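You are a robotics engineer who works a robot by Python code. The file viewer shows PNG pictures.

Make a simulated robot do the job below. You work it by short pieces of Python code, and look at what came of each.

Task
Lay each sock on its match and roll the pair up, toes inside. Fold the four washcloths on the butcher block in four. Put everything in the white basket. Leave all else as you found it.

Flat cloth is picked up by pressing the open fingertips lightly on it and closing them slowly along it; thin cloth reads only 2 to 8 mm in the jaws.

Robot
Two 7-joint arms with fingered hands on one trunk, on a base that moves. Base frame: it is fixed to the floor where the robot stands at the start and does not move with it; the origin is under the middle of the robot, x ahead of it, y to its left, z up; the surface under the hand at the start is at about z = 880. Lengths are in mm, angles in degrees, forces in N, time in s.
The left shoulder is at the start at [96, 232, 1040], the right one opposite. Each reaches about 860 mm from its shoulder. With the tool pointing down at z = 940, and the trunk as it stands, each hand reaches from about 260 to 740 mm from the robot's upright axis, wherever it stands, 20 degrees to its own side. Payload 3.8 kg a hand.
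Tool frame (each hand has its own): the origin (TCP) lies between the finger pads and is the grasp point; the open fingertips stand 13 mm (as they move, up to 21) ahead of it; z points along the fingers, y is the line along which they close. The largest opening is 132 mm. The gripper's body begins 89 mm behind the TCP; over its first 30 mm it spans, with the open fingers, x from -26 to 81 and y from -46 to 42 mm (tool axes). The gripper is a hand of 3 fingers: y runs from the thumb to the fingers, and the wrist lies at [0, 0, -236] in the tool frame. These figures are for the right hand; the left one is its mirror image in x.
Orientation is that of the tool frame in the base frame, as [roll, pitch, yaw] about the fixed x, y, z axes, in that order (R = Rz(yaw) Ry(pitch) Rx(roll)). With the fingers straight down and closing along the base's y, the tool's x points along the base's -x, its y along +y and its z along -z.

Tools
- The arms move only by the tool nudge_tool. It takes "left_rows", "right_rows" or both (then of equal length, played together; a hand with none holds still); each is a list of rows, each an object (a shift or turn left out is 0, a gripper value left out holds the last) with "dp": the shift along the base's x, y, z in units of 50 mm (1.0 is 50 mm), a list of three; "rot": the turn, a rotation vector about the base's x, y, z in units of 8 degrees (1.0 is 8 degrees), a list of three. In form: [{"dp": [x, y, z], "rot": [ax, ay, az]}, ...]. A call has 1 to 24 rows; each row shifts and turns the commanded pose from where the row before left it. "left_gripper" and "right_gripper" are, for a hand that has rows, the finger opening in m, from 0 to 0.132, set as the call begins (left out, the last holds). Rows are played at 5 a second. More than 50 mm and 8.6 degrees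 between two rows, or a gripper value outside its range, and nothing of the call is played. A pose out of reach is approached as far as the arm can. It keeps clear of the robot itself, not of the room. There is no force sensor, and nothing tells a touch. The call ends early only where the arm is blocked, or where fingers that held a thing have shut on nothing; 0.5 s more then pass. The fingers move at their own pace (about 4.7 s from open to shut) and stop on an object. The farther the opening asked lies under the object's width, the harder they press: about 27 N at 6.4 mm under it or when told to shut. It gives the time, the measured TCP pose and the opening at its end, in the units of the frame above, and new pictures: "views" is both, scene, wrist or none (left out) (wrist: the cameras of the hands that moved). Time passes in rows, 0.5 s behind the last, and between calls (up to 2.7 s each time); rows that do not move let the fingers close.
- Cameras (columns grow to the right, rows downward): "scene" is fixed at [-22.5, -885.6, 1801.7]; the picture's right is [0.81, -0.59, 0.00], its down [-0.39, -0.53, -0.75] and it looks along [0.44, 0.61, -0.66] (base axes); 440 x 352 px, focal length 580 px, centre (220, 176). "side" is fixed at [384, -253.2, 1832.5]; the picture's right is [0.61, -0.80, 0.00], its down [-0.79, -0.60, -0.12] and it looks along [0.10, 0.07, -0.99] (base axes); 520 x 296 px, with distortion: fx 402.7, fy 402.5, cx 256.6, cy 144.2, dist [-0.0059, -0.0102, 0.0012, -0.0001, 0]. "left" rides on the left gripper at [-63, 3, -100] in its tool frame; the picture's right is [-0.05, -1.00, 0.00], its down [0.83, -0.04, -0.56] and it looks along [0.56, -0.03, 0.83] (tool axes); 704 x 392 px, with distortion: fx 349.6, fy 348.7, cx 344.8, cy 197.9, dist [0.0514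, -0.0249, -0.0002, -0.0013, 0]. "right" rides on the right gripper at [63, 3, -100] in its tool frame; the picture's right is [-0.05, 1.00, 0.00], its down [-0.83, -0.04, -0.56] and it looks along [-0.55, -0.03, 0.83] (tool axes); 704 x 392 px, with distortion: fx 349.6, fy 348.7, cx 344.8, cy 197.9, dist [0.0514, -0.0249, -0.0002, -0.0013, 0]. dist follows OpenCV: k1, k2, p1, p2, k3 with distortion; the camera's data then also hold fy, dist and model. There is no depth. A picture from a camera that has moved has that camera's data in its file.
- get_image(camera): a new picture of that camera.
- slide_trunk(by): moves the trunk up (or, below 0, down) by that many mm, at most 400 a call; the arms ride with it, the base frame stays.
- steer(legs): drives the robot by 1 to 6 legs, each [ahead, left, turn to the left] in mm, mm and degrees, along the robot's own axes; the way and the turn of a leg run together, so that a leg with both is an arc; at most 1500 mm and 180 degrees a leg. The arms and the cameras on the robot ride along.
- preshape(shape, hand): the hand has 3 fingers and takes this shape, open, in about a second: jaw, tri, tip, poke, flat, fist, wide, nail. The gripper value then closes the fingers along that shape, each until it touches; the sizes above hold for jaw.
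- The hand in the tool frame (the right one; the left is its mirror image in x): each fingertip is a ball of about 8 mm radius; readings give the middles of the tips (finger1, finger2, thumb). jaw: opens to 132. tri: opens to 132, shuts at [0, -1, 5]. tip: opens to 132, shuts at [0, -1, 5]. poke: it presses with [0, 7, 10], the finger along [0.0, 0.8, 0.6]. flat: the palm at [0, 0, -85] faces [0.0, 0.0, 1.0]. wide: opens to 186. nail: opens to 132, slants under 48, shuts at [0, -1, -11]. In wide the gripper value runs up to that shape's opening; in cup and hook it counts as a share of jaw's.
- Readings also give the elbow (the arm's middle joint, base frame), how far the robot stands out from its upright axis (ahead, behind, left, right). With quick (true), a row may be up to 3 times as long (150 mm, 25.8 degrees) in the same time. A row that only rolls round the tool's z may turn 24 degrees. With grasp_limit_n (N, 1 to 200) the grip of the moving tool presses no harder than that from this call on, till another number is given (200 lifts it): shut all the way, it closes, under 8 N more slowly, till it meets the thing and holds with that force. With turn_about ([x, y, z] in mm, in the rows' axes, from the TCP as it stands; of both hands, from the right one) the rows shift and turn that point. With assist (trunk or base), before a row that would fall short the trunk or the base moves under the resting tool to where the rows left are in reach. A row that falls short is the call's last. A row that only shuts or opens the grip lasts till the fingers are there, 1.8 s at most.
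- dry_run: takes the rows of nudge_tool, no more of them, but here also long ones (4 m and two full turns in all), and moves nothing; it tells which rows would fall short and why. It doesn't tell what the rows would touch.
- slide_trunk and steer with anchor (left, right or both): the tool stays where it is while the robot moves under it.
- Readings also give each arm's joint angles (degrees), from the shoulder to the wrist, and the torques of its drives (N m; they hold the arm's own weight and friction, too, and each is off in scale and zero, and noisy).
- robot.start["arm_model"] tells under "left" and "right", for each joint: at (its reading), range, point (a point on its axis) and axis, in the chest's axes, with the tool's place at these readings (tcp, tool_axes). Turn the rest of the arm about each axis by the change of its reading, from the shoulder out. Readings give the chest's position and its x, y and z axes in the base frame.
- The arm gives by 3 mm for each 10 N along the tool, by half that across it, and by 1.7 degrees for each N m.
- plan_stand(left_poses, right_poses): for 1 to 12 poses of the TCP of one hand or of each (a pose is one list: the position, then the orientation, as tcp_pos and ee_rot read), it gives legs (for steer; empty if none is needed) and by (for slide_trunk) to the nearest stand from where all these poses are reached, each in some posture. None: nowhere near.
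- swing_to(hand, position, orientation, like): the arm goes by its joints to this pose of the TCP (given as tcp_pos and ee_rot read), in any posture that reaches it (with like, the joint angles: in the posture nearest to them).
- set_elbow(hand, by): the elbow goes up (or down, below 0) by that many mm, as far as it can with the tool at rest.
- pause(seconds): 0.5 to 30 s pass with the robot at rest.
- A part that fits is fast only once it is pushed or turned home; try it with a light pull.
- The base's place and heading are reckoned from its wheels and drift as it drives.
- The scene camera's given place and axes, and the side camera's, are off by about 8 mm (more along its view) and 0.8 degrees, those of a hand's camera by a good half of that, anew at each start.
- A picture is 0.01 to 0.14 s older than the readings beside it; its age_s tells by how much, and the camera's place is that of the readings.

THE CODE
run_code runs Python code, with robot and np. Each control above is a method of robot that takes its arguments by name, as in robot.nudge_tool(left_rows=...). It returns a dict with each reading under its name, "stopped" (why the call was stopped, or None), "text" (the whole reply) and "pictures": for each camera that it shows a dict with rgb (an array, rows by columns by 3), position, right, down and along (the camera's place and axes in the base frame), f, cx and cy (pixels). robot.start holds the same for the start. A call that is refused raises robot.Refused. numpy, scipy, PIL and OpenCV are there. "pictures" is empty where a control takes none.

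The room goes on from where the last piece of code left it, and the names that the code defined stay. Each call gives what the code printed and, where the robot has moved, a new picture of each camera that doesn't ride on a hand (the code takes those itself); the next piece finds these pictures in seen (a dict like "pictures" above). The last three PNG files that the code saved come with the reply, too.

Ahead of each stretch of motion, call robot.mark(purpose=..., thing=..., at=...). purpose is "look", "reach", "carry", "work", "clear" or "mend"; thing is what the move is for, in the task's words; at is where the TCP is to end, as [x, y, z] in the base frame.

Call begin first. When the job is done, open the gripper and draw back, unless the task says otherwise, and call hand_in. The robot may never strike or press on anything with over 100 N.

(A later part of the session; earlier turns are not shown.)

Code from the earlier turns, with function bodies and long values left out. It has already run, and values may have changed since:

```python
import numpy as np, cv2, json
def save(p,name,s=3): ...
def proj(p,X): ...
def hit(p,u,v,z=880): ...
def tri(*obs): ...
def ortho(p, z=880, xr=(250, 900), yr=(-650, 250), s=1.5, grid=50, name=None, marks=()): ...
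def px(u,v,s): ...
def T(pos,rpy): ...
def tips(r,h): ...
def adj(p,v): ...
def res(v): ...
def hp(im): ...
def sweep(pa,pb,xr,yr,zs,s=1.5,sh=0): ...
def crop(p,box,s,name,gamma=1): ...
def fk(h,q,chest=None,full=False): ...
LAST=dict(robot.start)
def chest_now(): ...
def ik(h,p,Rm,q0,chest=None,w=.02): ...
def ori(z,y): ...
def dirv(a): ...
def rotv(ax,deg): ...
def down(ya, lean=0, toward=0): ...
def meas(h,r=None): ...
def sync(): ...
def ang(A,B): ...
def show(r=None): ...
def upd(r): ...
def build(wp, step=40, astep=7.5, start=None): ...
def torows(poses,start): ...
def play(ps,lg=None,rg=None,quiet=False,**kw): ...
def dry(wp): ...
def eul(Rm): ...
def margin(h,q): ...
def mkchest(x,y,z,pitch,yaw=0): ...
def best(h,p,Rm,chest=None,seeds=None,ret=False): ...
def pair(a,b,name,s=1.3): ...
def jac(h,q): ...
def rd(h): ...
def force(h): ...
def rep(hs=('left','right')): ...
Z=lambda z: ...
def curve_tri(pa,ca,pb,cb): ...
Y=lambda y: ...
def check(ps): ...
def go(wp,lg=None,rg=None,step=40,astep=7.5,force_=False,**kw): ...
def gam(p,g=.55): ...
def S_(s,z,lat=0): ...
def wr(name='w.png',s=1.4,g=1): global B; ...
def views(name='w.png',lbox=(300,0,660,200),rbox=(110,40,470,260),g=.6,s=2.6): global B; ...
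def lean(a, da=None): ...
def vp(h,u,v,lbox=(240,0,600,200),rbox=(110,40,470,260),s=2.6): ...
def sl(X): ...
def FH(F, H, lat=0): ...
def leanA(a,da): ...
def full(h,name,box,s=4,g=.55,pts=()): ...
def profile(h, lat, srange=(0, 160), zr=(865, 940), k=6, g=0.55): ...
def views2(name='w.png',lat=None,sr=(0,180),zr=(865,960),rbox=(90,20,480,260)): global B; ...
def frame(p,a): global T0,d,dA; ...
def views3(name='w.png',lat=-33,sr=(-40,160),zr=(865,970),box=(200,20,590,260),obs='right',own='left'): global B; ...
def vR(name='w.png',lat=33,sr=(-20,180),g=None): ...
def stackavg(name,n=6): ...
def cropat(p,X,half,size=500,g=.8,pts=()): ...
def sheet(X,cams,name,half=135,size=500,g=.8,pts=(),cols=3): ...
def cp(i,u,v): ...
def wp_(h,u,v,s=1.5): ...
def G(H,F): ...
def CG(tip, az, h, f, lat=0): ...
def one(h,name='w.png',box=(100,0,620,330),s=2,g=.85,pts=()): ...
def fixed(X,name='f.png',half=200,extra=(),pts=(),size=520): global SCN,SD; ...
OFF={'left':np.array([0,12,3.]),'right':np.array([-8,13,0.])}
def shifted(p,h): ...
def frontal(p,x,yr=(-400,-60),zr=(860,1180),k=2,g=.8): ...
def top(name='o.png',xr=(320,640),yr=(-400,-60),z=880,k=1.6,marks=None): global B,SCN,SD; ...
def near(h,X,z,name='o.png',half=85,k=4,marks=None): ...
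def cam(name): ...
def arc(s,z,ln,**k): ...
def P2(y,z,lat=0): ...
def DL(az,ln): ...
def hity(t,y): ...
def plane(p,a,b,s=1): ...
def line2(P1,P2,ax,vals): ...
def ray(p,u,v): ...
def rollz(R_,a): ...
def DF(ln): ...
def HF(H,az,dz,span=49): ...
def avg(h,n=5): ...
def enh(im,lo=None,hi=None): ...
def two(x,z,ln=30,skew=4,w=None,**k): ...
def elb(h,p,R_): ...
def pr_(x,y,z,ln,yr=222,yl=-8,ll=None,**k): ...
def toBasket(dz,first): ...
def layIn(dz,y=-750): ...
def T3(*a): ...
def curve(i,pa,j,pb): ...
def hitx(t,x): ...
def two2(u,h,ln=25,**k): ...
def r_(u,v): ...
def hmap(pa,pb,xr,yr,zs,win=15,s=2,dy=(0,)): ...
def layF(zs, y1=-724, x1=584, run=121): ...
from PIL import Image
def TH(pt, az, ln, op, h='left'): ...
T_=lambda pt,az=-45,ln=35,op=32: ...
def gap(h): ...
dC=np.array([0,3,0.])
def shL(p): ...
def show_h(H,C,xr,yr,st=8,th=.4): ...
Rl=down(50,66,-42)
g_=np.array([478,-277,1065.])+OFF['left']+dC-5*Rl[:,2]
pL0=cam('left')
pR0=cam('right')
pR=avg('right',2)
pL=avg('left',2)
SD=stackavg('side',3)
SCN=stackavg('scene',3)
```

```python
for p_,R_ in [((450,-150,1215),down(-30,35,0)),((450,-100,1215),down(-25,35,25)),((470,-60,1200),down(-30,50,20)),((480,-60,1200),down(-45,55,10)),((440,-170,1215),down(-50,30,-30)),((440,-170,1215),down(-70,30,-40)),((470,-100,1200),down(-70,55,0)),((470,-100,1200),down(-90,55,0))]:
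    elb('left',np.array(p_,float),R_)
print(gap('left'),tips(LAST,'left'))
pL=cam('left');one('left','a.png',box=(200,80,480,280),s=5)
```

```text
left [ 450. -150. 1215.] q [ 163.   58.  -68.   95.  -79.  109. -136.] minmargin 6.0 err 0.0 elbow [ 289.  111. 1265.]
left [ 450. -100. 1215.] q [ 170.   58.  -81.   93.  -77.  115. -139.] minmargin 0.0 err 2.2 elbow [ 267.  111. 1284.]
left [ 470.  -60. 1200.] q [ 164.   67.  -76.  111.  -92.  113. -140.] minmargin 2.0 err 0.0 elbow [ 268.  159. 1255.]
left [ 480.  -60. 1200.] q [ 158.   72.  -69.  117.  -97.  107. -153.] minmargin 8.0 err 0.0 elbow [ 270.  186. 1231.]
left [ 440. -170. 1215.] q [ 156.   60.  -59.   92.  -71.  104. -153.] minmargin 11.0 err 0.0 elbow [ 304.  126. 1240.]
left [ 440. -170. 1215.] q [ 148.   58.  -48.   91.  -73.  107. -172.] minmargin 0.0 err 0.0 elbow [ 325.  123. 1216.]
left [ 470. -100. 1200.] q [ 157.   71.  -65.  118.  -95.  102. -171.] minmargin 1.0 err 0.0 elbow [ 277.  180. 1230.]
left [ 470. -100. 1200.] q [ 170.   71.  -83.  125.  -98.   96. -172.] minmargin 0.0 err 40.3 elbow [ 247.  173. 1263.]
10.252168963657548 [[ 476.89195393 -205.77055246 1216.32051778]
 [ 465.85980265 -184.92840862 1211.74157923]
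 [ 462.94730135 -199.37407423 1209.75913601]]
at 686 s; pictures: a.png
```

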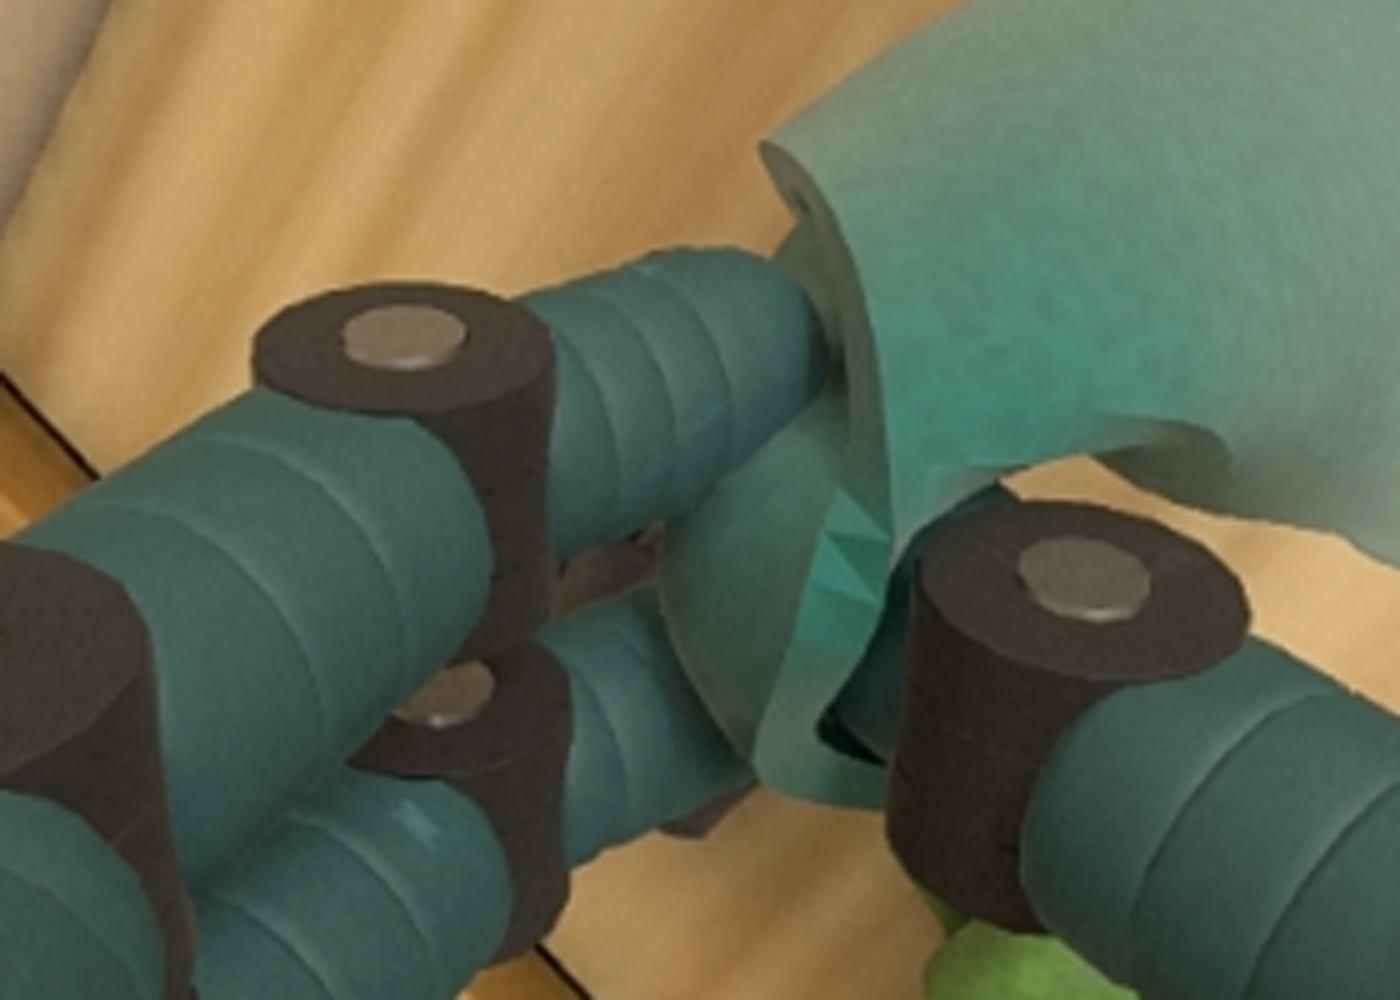

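```python
r=go([{'left':((452,-182,1218),down(-14,31,-14)),'right':((450,-385,1010),down(192,62,92)),'n':6},{'left':((440,-170,1220),down(-50,30,-28)),'right':((475,-375,995),down(200,64,104)),'n':7},{'left':(None,None),'n':8}],quiet=True)
print(gap('left'))
pR=cam('right');pL=cam('left');SD=stackavg('side',2);SCN=stackavg('scene',2)
sheet(np.array([450,-200,1020.]),[shifted(pR,'right'),shL(pL),SCN,SD],'a.png',140,700,cols=2)
```

```text
9.151992335797921
at 692 s; pictures: scene, side, a.png
```

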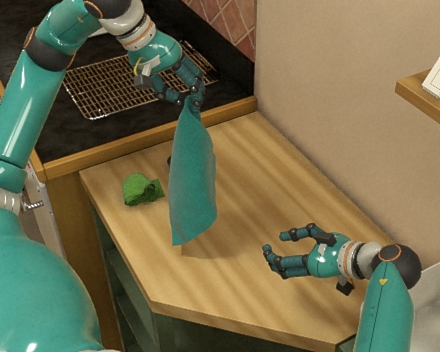

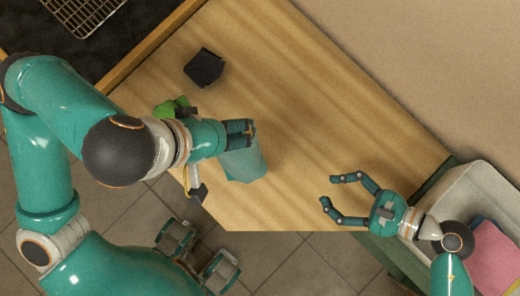

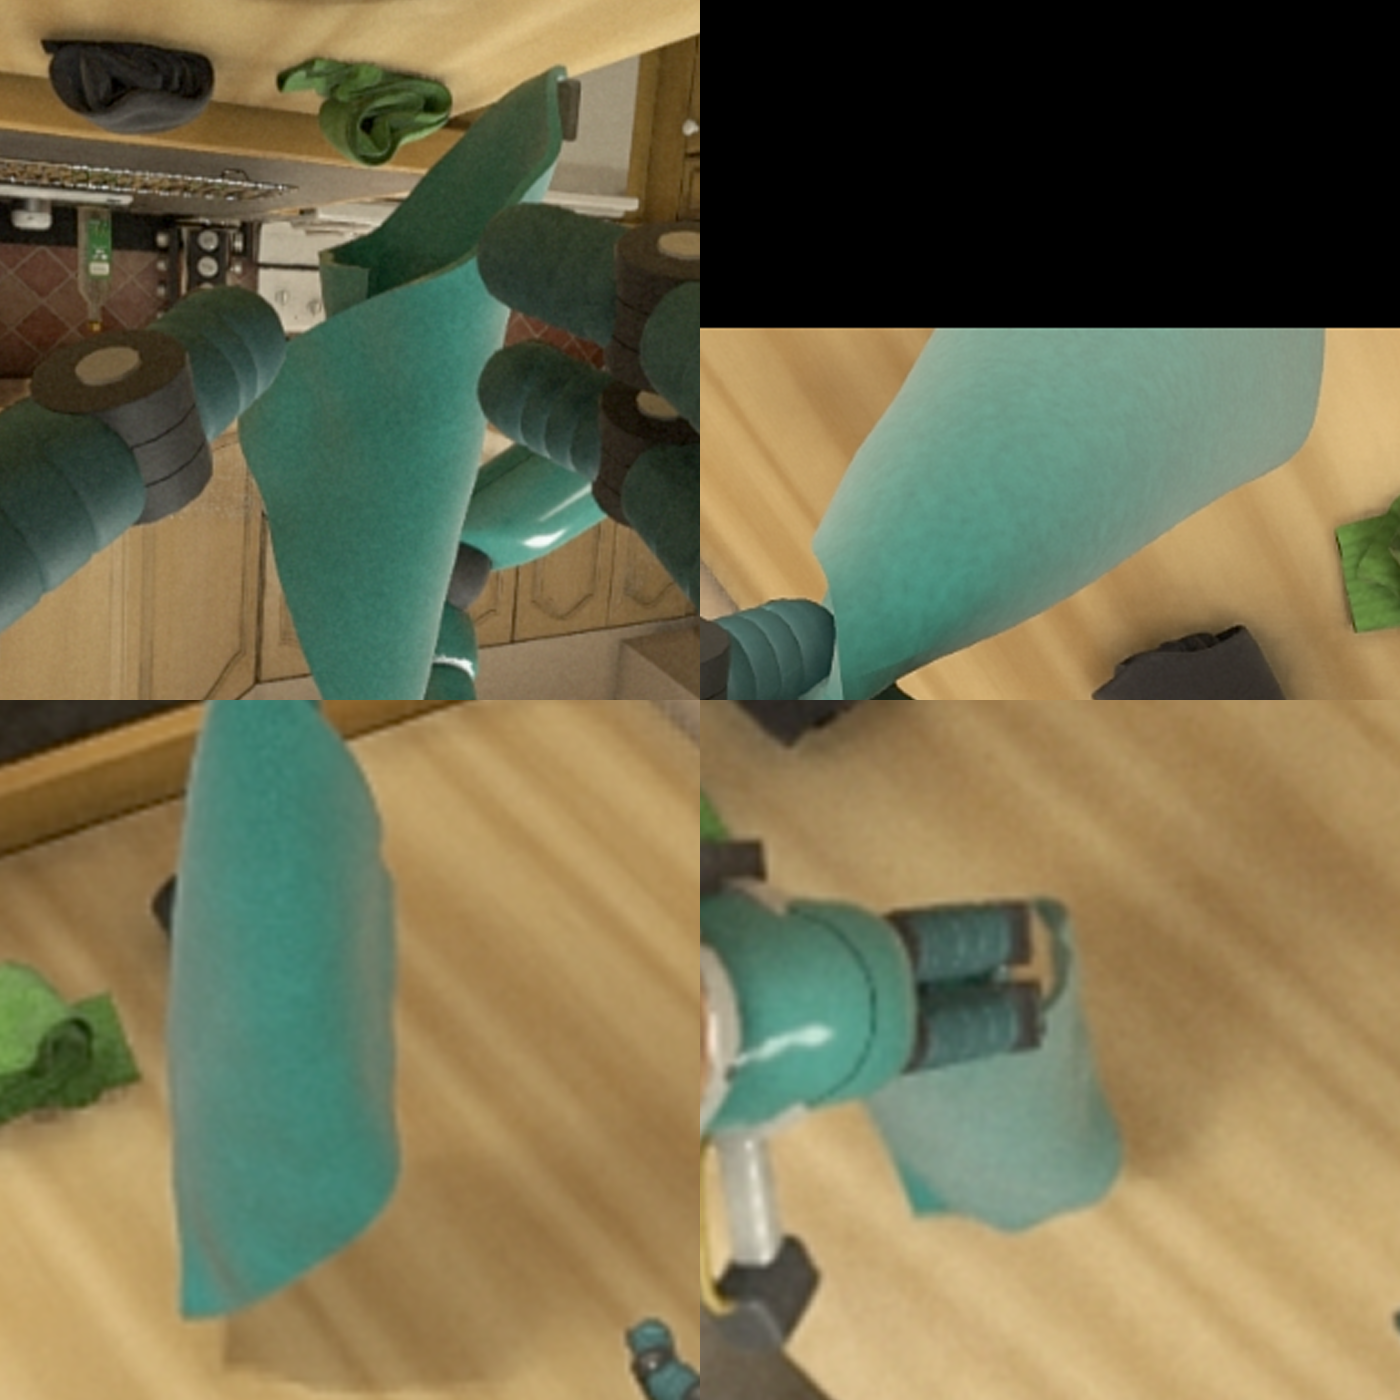

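```python
elb('left',np.array([478,-95,1222.]),down(-45,56,8))
r=go([{'left':((478,-95,1222),down(-45,56,8)),'n':8},{'left':(None,None),'n':8}],quiet=True)
print(gap('left'))
pR=cam('right');pL=cam('left');SD=stackavg('side',2);SCN=stackavg('scene',2)
sheet(np.array([480,-115,1020.]),[shifted(pR,'right'),shL(pL),SCN,SD],'a.png',140,700,cols=2)
```

```text
left [ 478.  -95. 1222.] q [ 161.   67.  -69.  112.  -98.  108. -151.] minmargin 7.0 err 0.0 elbow [ 278.  157. 1247.]
9.149721379388525
at 697 s; pictures: scene, side, a.png
```

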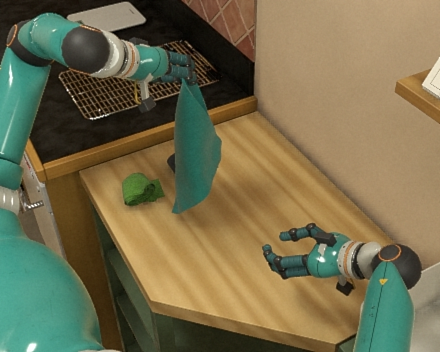

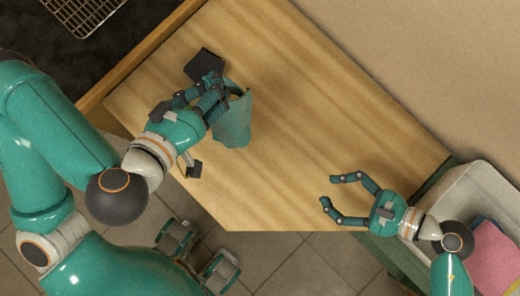

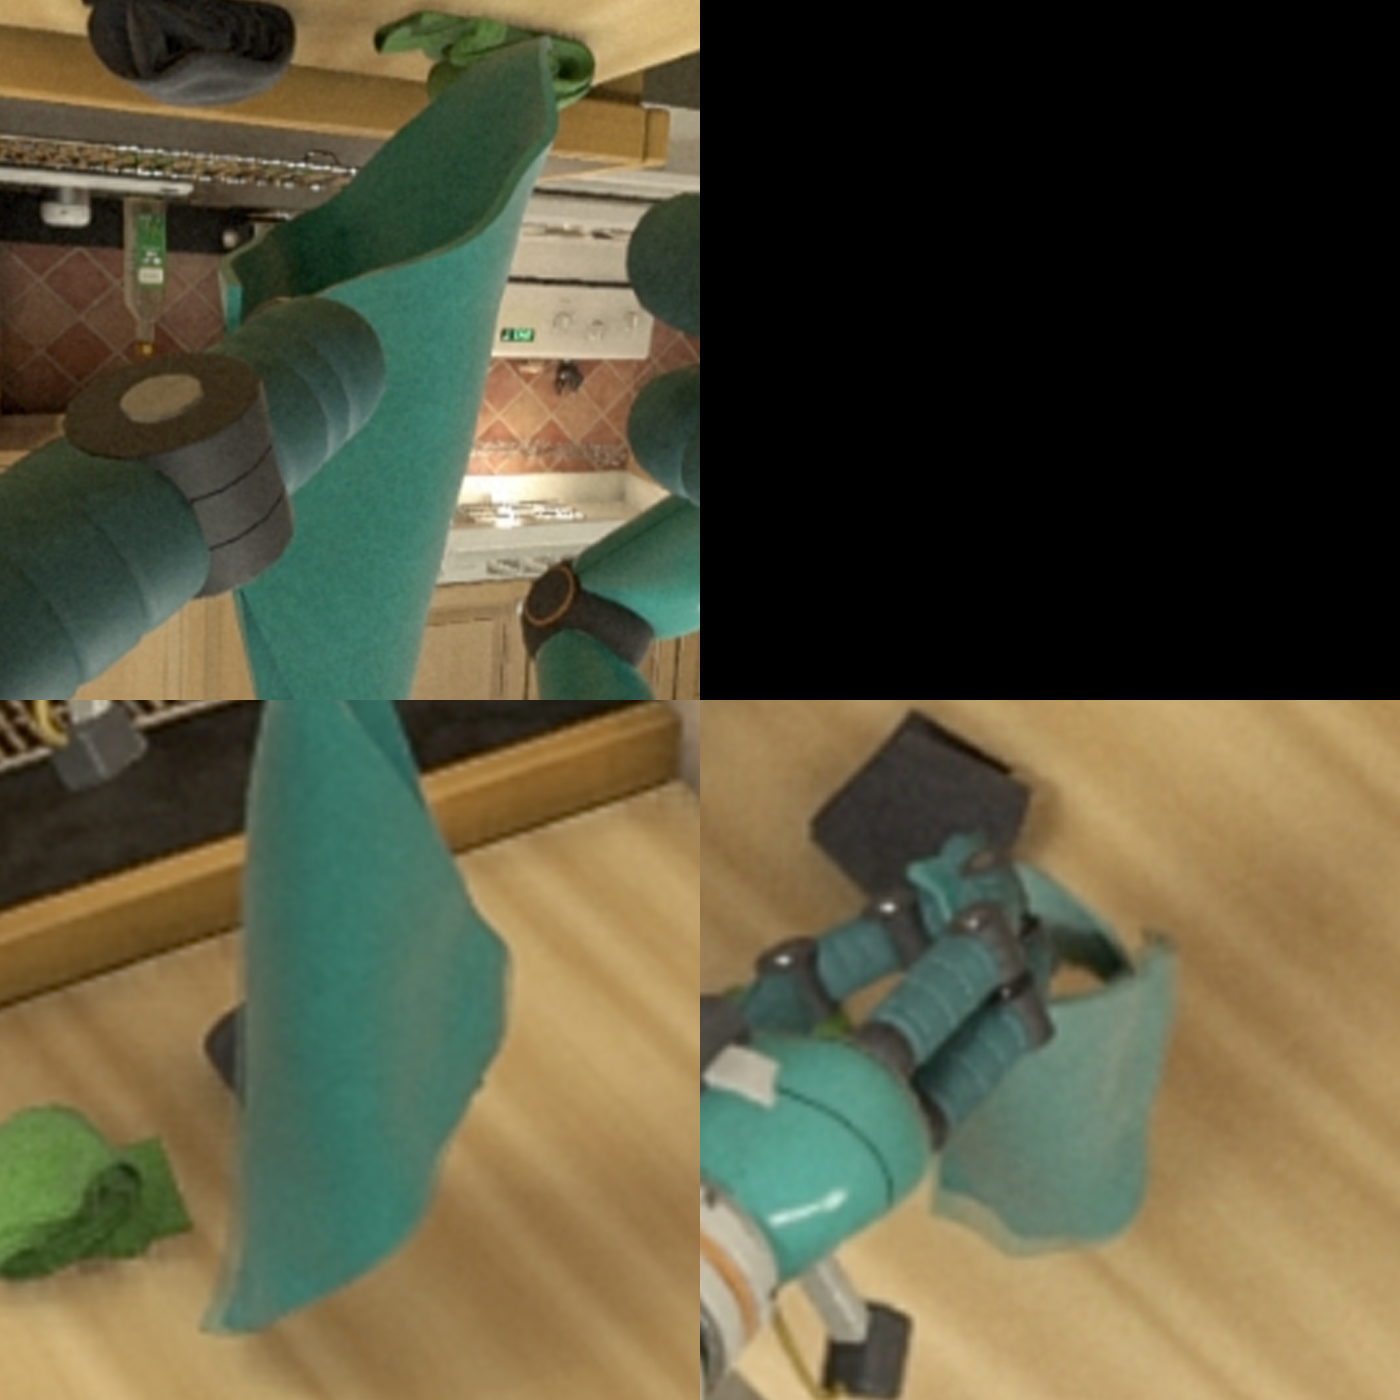

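```python
print('C',T3((2,200,1330),(0,547,38)))
r=go([{'left':((540,-112,1222),down(-48,40,-15)),'n':4},{'left':((600,-128,1218),down(-50,32,-24)),'n':4},{'left':((600,-128,1196),down(-50,32,-24)),'n':4}],quiet=True)
SD=stackavg('side',2);SCN=stackavg('scene',2);pR=cam('right')
sheet(np.array([560,-190,930.]),[shifted(pR,'right'),SCN,SD],'a.png',110,600,cols=3)
print(gap('left'))
```

```text
C (array([ 405., -102.,  893.]), array([2.1, 2.1]))
DRY 12 rows: left hand would fall short: row 6, 7, 8 (row 6: joint 7 at its end (1 is at the shoulder); short by 5.0 mm and 1.0 degrees; another posture of the arm reaches the last pose; with assist the robot looks for a place from which the rows are in reach) | left fingertips at the last pose, as now bent (base frame): [[598.0, -142.0, 1192.0], [613.0, -124.0, 1197.0], [600.0, -127.0, 1191.0]]
Traceback (most recent call last):
  File "code288", line 2, in <module>
    r=go([{'left':((540,-112,1222),down(-48,40,-15)),'n':4},{'left':((600,-128,1218),down(-50,32,-24)),'n':4},{'left':((600,-128,1196),down(-50,32,-24)),'n':4}],quiet=True)
  File "code18", line 14, in go
    if not force_ and not check(ps): raise RuntimeError('not reachable, nothing moved')
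                                     ^^^^^^^^^^^^^^^^^^^^^^^^^^^^^^^^^^^^^^^^^^^^^^^^^^
RuntimeError: not reachable, nothing moved
at 700 s; pictures: scene, side
```

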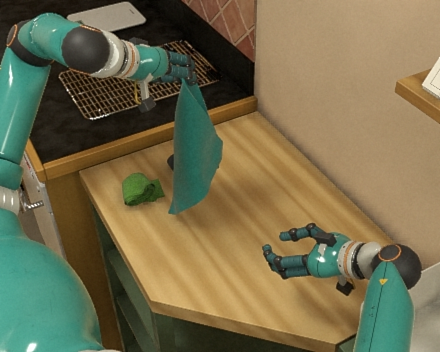

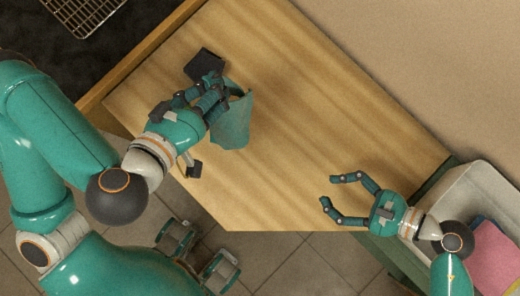

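```python
r=go([{'left':((545,-135,1224),down(-38,50,-2)),'n':4},{'left':((615,-165,1220),down(-34,46,-8)),'n':5},{'left':((618,-165,1200),down(-34,46,-8)),'n':5}],quiet=True)
SD=stackavg('side',2);SCN=stackavg('scene',2);pR=cam('right')
sheet(np.array([560,-190,930.]),[shifted(pR,'right'),SCN,SD],'a.png',110,600,cols=3)
print(gap('left'))
```

```text
9.155069892959911
at 705 s; pictures: scene, side, a.png
```

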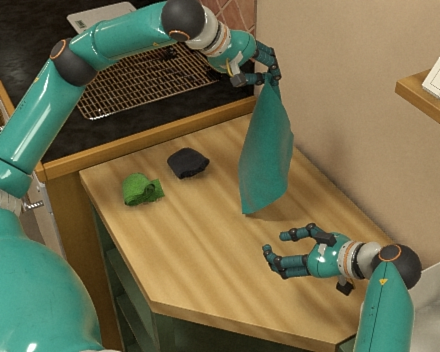

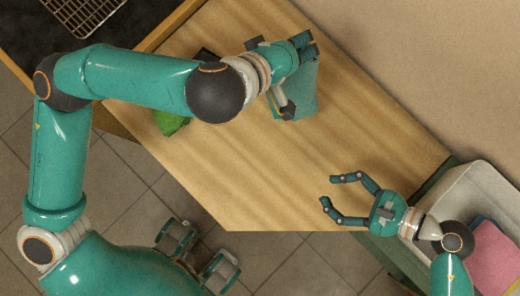

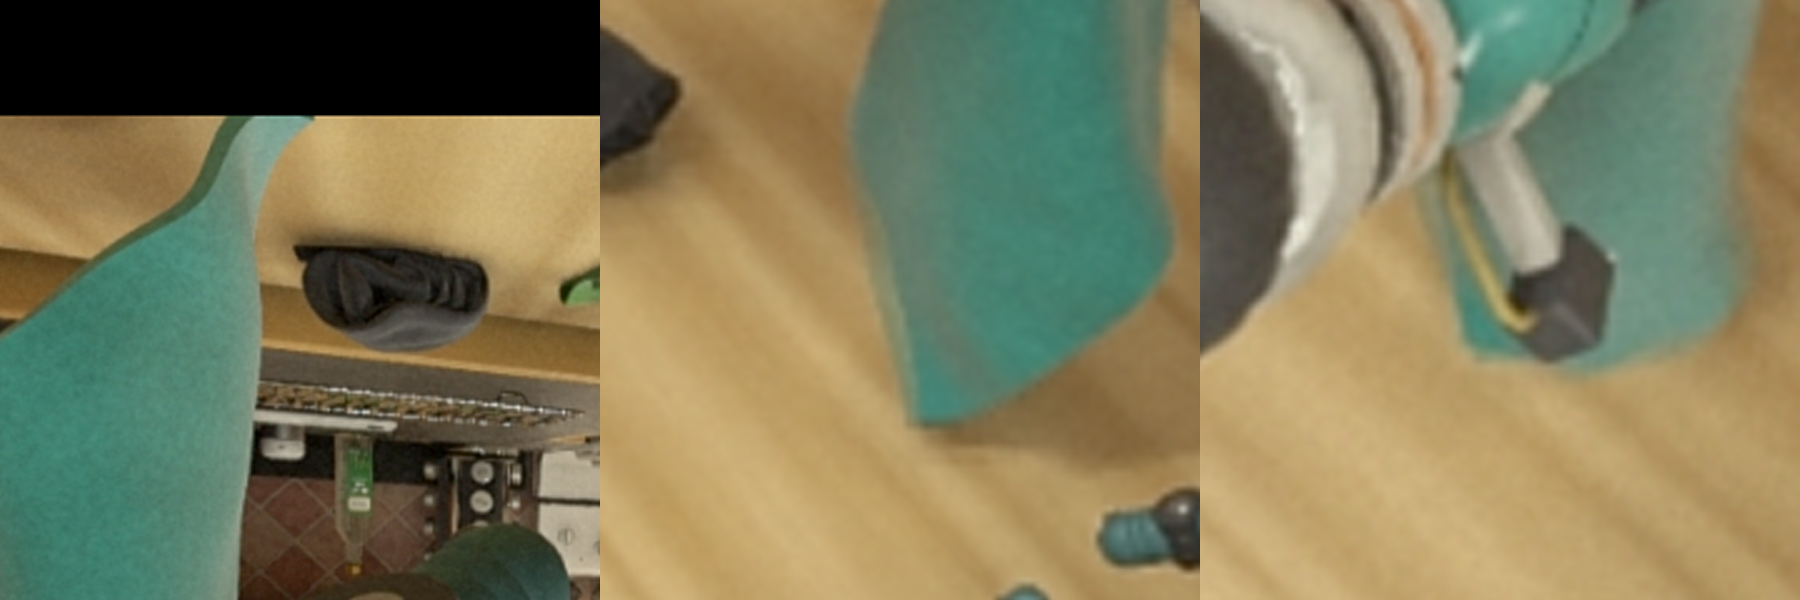

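```python
r=go([{'left':((616,-165,1184),down(-34,46,-8)),'n':2},{'left':((560,-168,1180),down(-34,44,-10)),'n':3},{'left':((500,-172,1162),down(-33,40,-14)),'n':3},{'left':((445,-176,1115),down(-30,35,-20)),'n':3}],quiet=True)
SD=stackavg('side',2);SCN=stackavg('scene',2);pR=cam('right')
sheet(np.array([530,-200,910.]),[shifted(pR,'right'),SCN,SD],'a.png',110,600,cols=3)
print(gap('left'))
```

```text
9.148716559164896
at 711 s; pictures: scene, side, a.png
```

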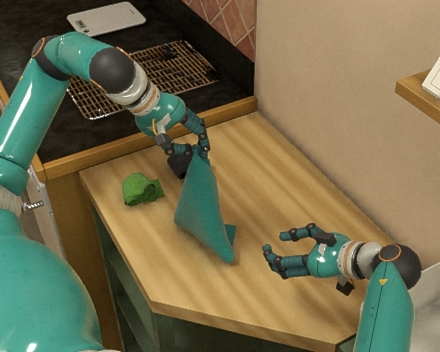

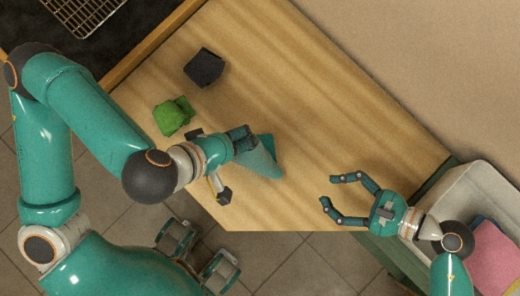

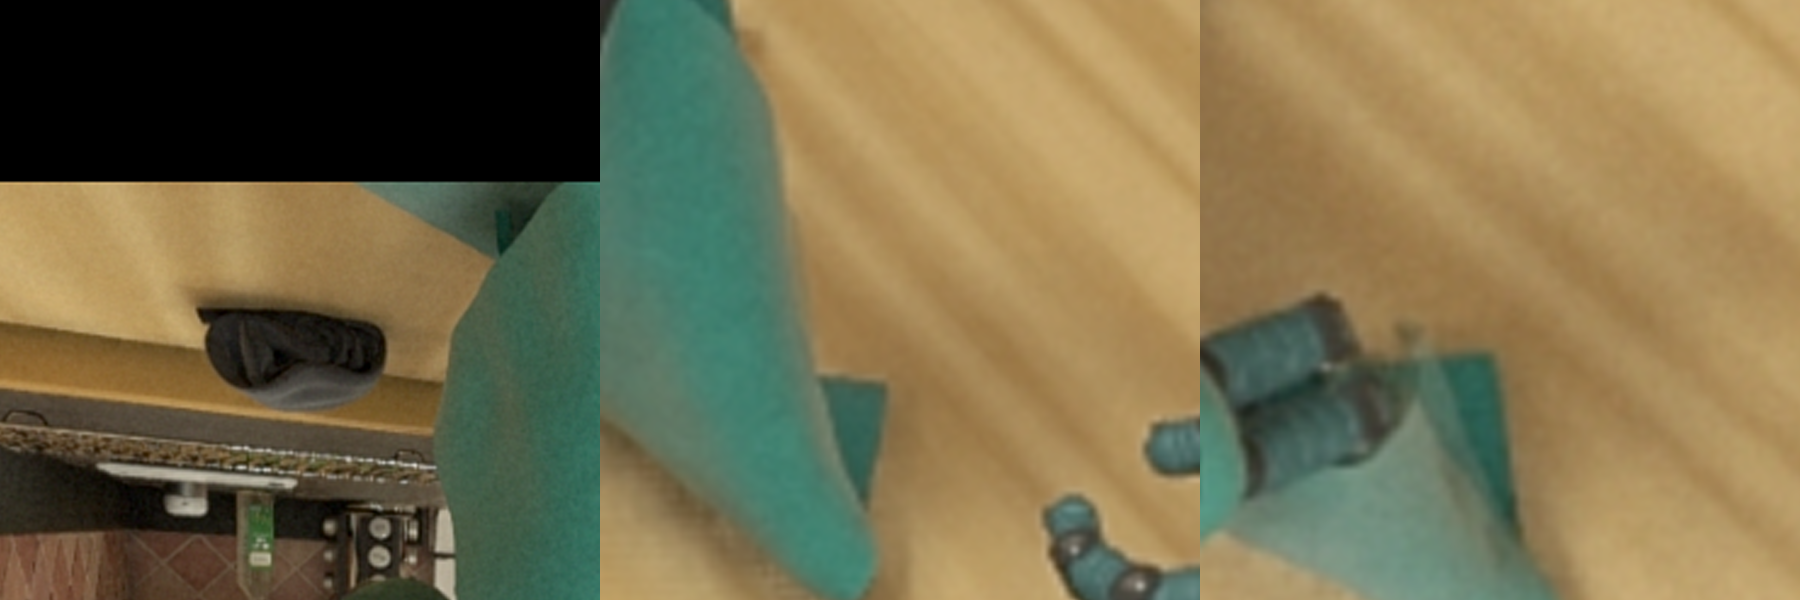

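```python
r=go([{'left':((395,-178,1062),down(-28,28,-24)),'n':3},{'left':((358,-180,1000),down(-24,21,-26)),'n':3},{'left':((338,-180,945),down(-22,16,-28)),'n':3}],quiet=True)
SD0=stackavg('side',2);SCN0=stackavg('scene',2)
sheet(np.array([440,-200,900.]),[SCN0,SD0],'a.png',150,750,cols=2)
one('left','b.png',box=(0,0,704,392))
```

```text
at 714 s; pictures: scene, side, a.png, b.png
```

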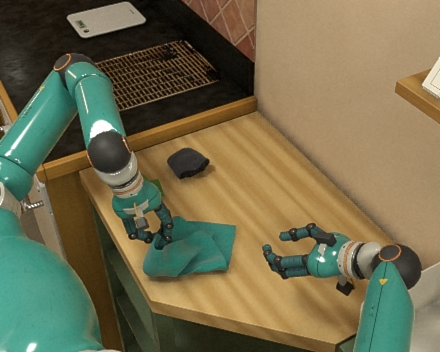

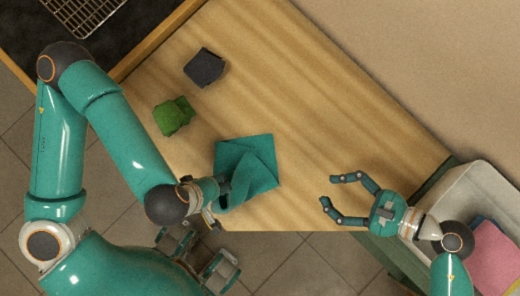

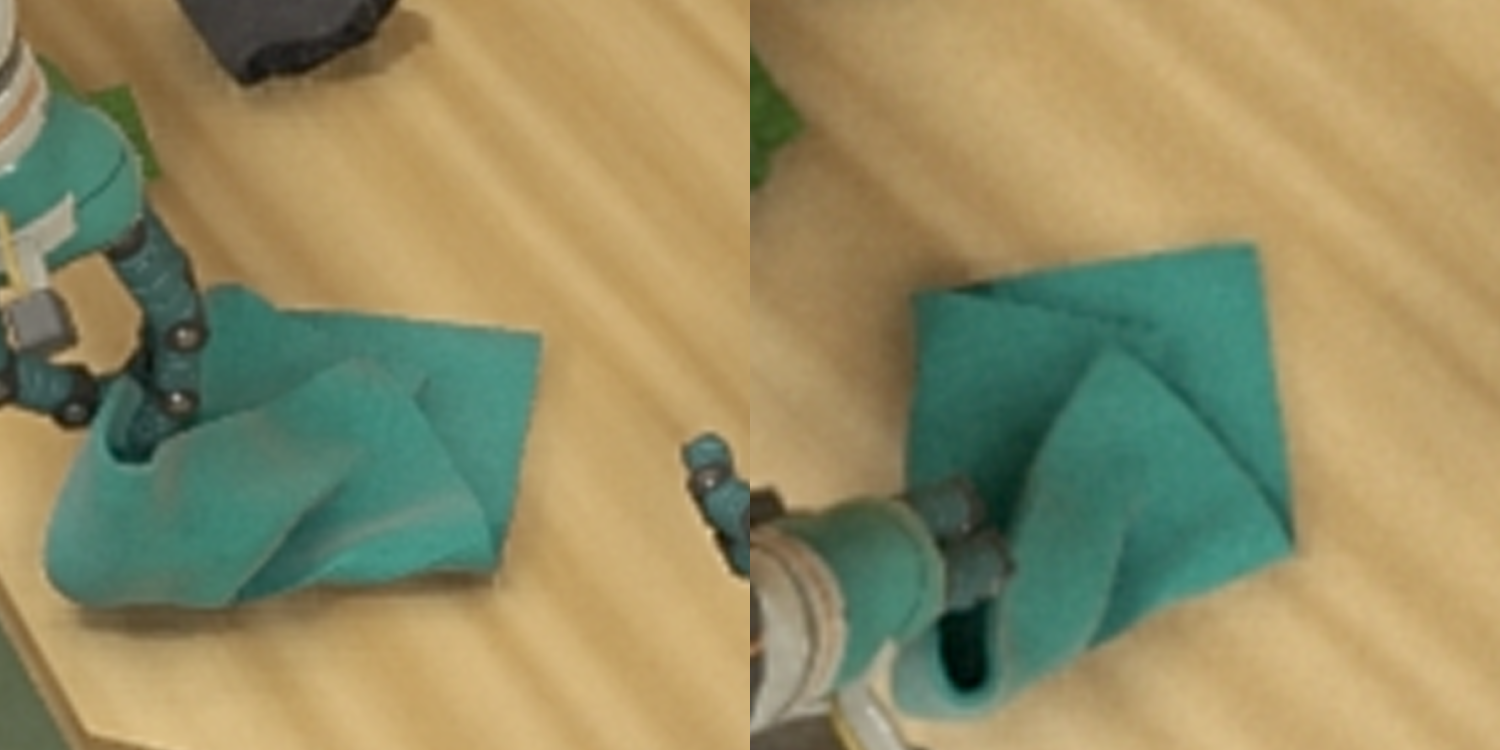

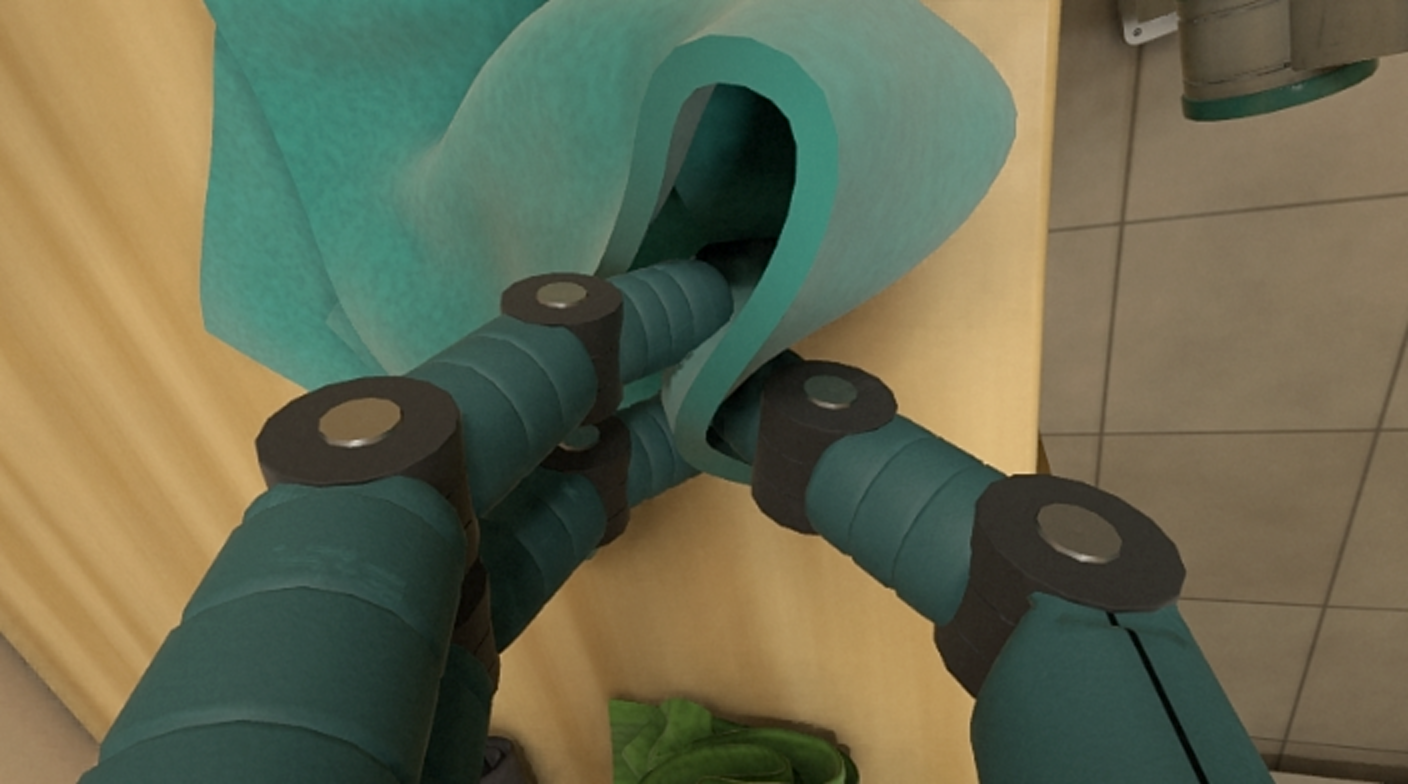

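```python
print(hit(*cp(1,1255,243),880),hit(*cp(1,1160,325),885),hit(*cp(1,950,288),880),hit(*cp(1,1292,545),880))
r=go([{'left':((338,-180,942),None),'n':5},{'left':((338,-172,985),down(-20,16,-28)),'n':3},{'left':((400,-180,1000),down(-12,8,-28)),'n':2},{'left':((478,-194,945),down(-6,0,0)),'n':3}],lg=27,grasp_limit_n=200,quiet=True)
pL=avg('left',3);SD=stackavg('side',3)
Image.fromarray(np.hstack([ortho(gam(p_,0.8),z=880,xr=(400,560),yr=(-300,-120),s=4,grid=20) for p_ in (SD,shifted(pL,'left'))])).save('a.png')
one('left','b.png',box=(0,0,704,392))
```

```text
[ 516.66946412 -208.55582704  880.        ] [ 465.68781535 -198.14460677  885.        ] [ 426.39571777 -119.9942775   880.        ] [ 426.83716061 -294.52775687  880.        ]
at 718 s; pictures: scene, side, a.png, b.png
```

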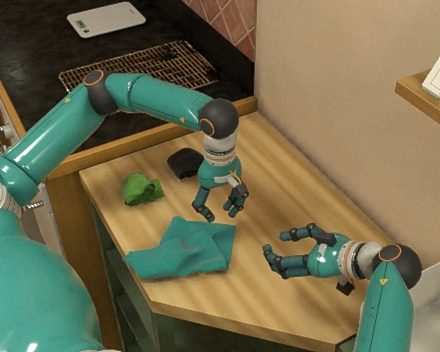

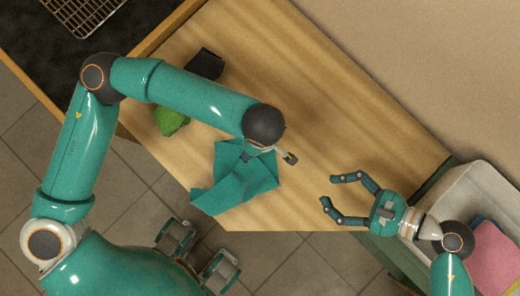

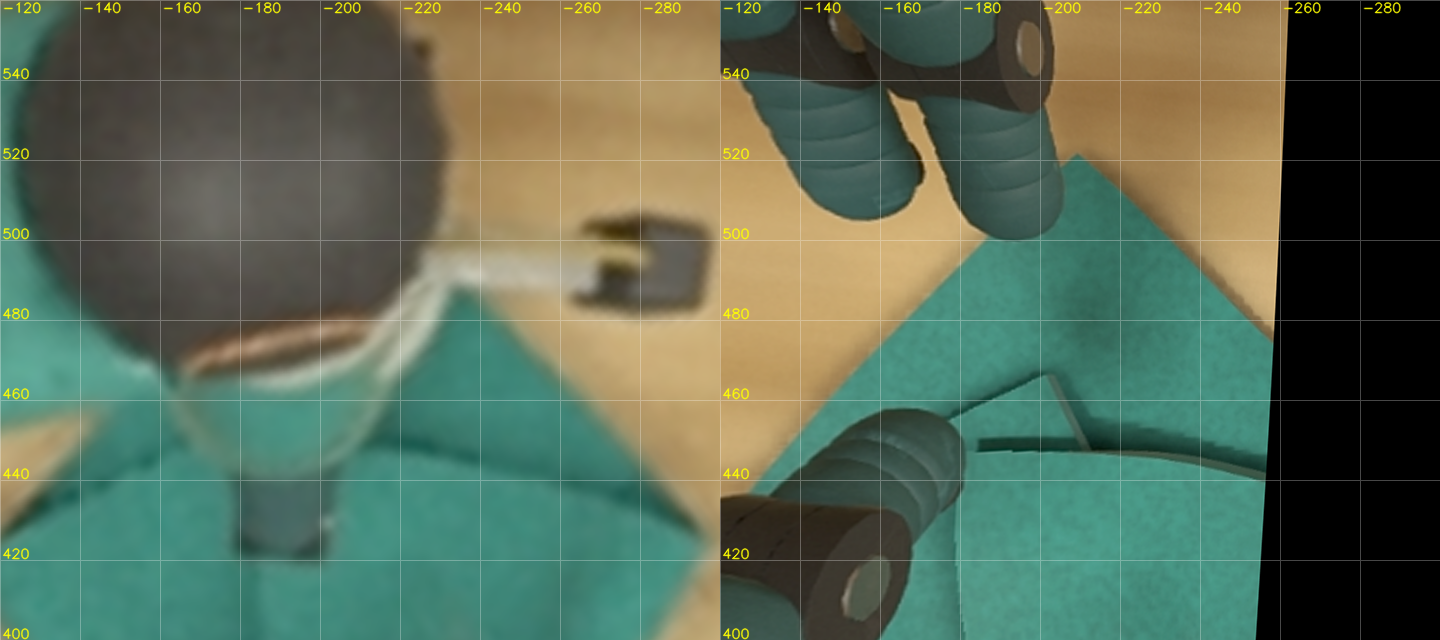

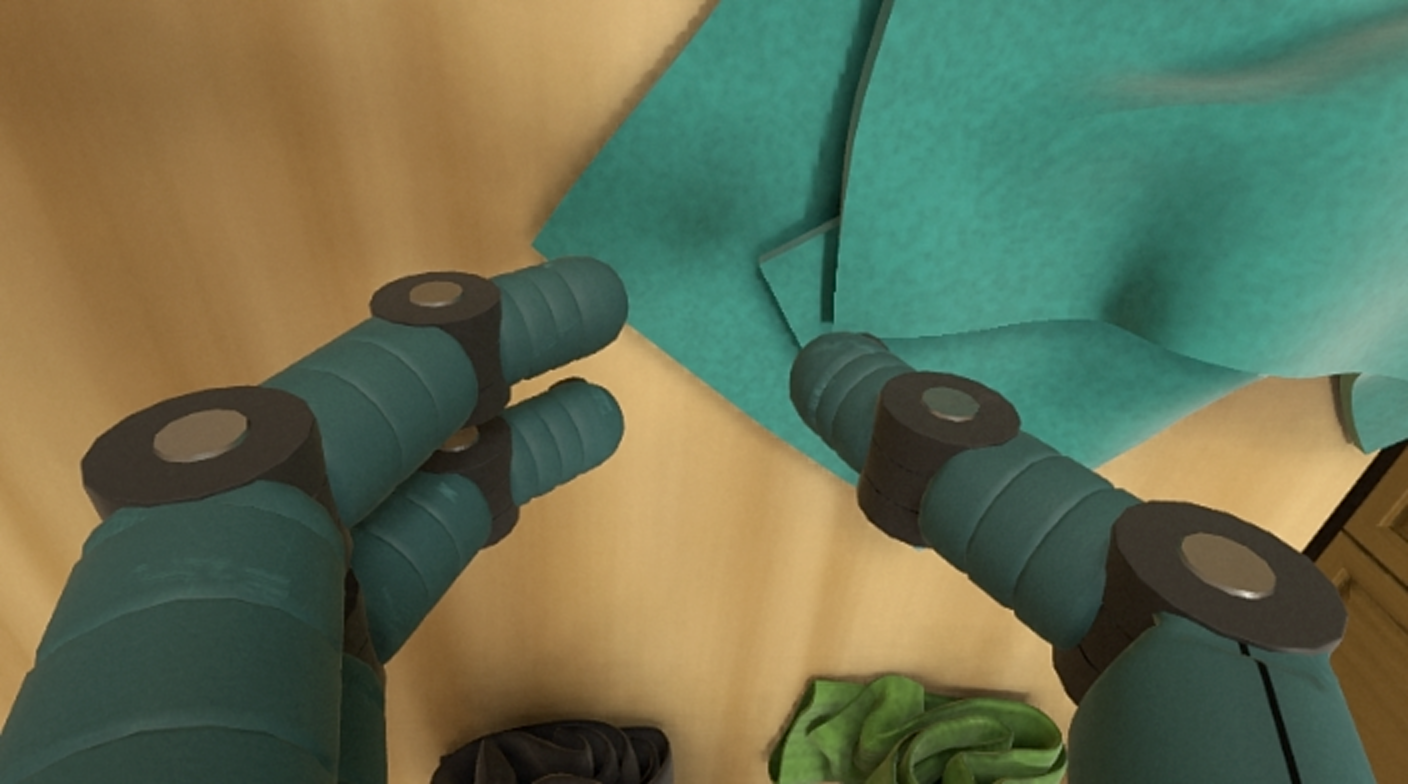

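```python
o_=np.array(OFF['left'])*[1,1,0]
(pG,RG),oG=G(np.array([464,-216.5,888])+o_,np.array([506.5,-208.8,888])+o_);print(oG)
r=go([{'left':(pG+Z(14),RG),'n':2},{'left':(pG,RG),'n':2}],quiet=True)
r=go([{'left':(pG,RG),'n':8}],lg=0,grasp_limit_n=25,quiet=True)
print(gap('left'),LAST['left_opening'])
one('left','b.png',box=(0,0,704,392))
```

```text
27.191897388283373
-0.8000040903772043 0.0
at 722 s; pictures: scene, side, b.png
```

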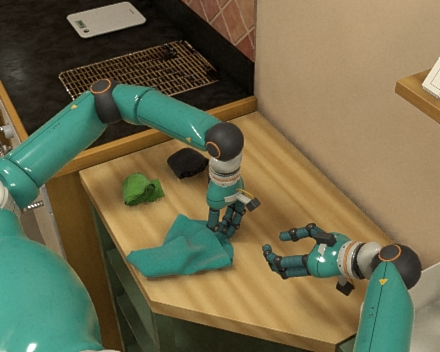

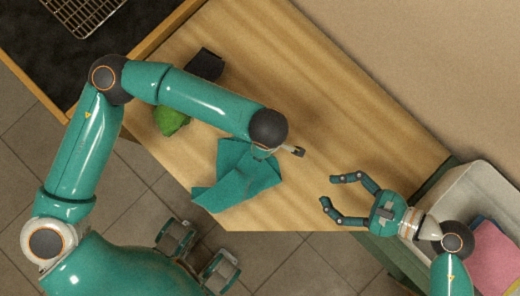

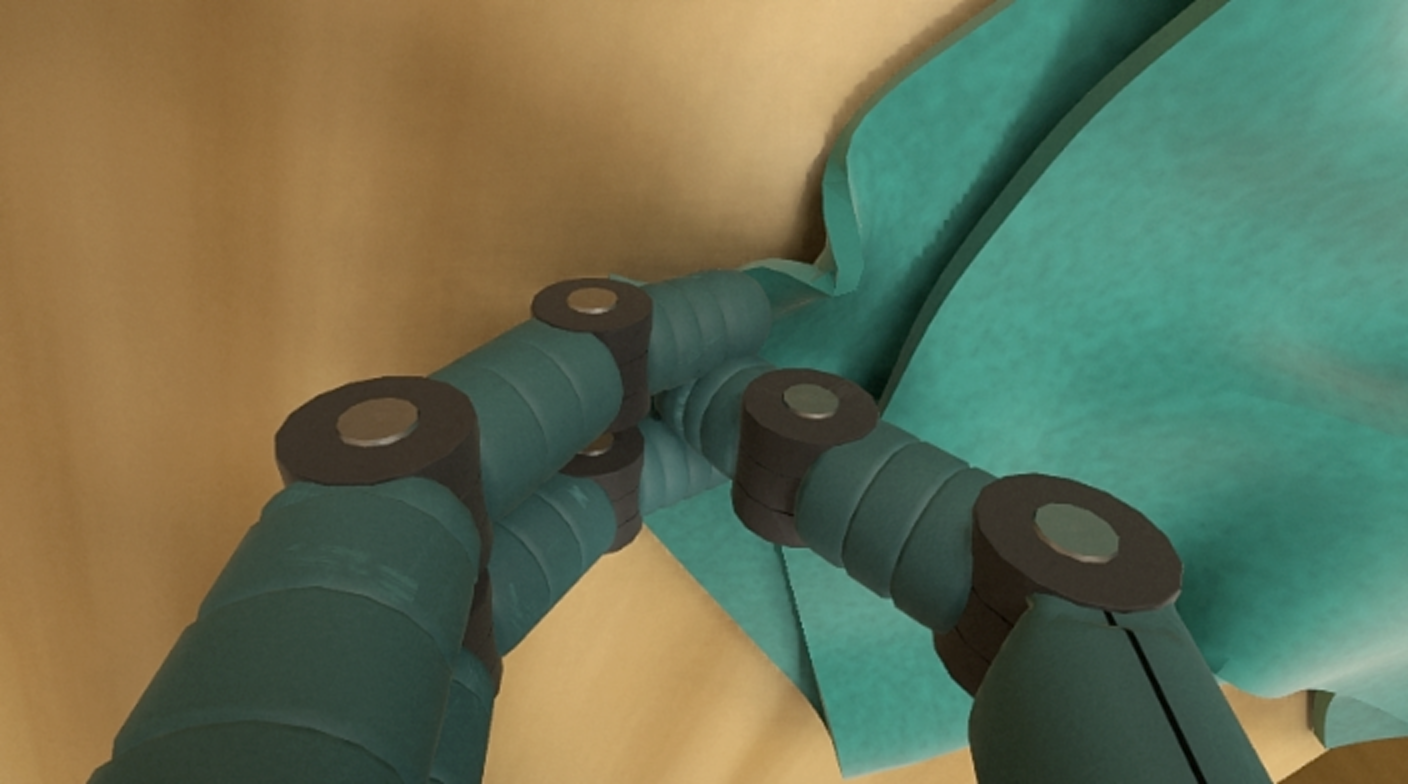

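```python
r=go([{'left':(pG+Z(40),RG),'n':3}],quiet=True)
print(gap('left'),LAST['left_opening'])
pL=avg('left',2);SCN=stackavg('scene',3)
one('left','b.png',box=(0,0,704,392))
Image.fromarray(np.hstack([ortho(gam(p_,0.8),z=880,xr=(400,560),yr=(-300,-120),s=4,grid=20) for p_ in (SCN,shifted(pL,'left'))])).save('a.png')
```

```text
-1.5003491439480072 0.0
at 723 s; pictures: scene, side, b.png, a.png
```

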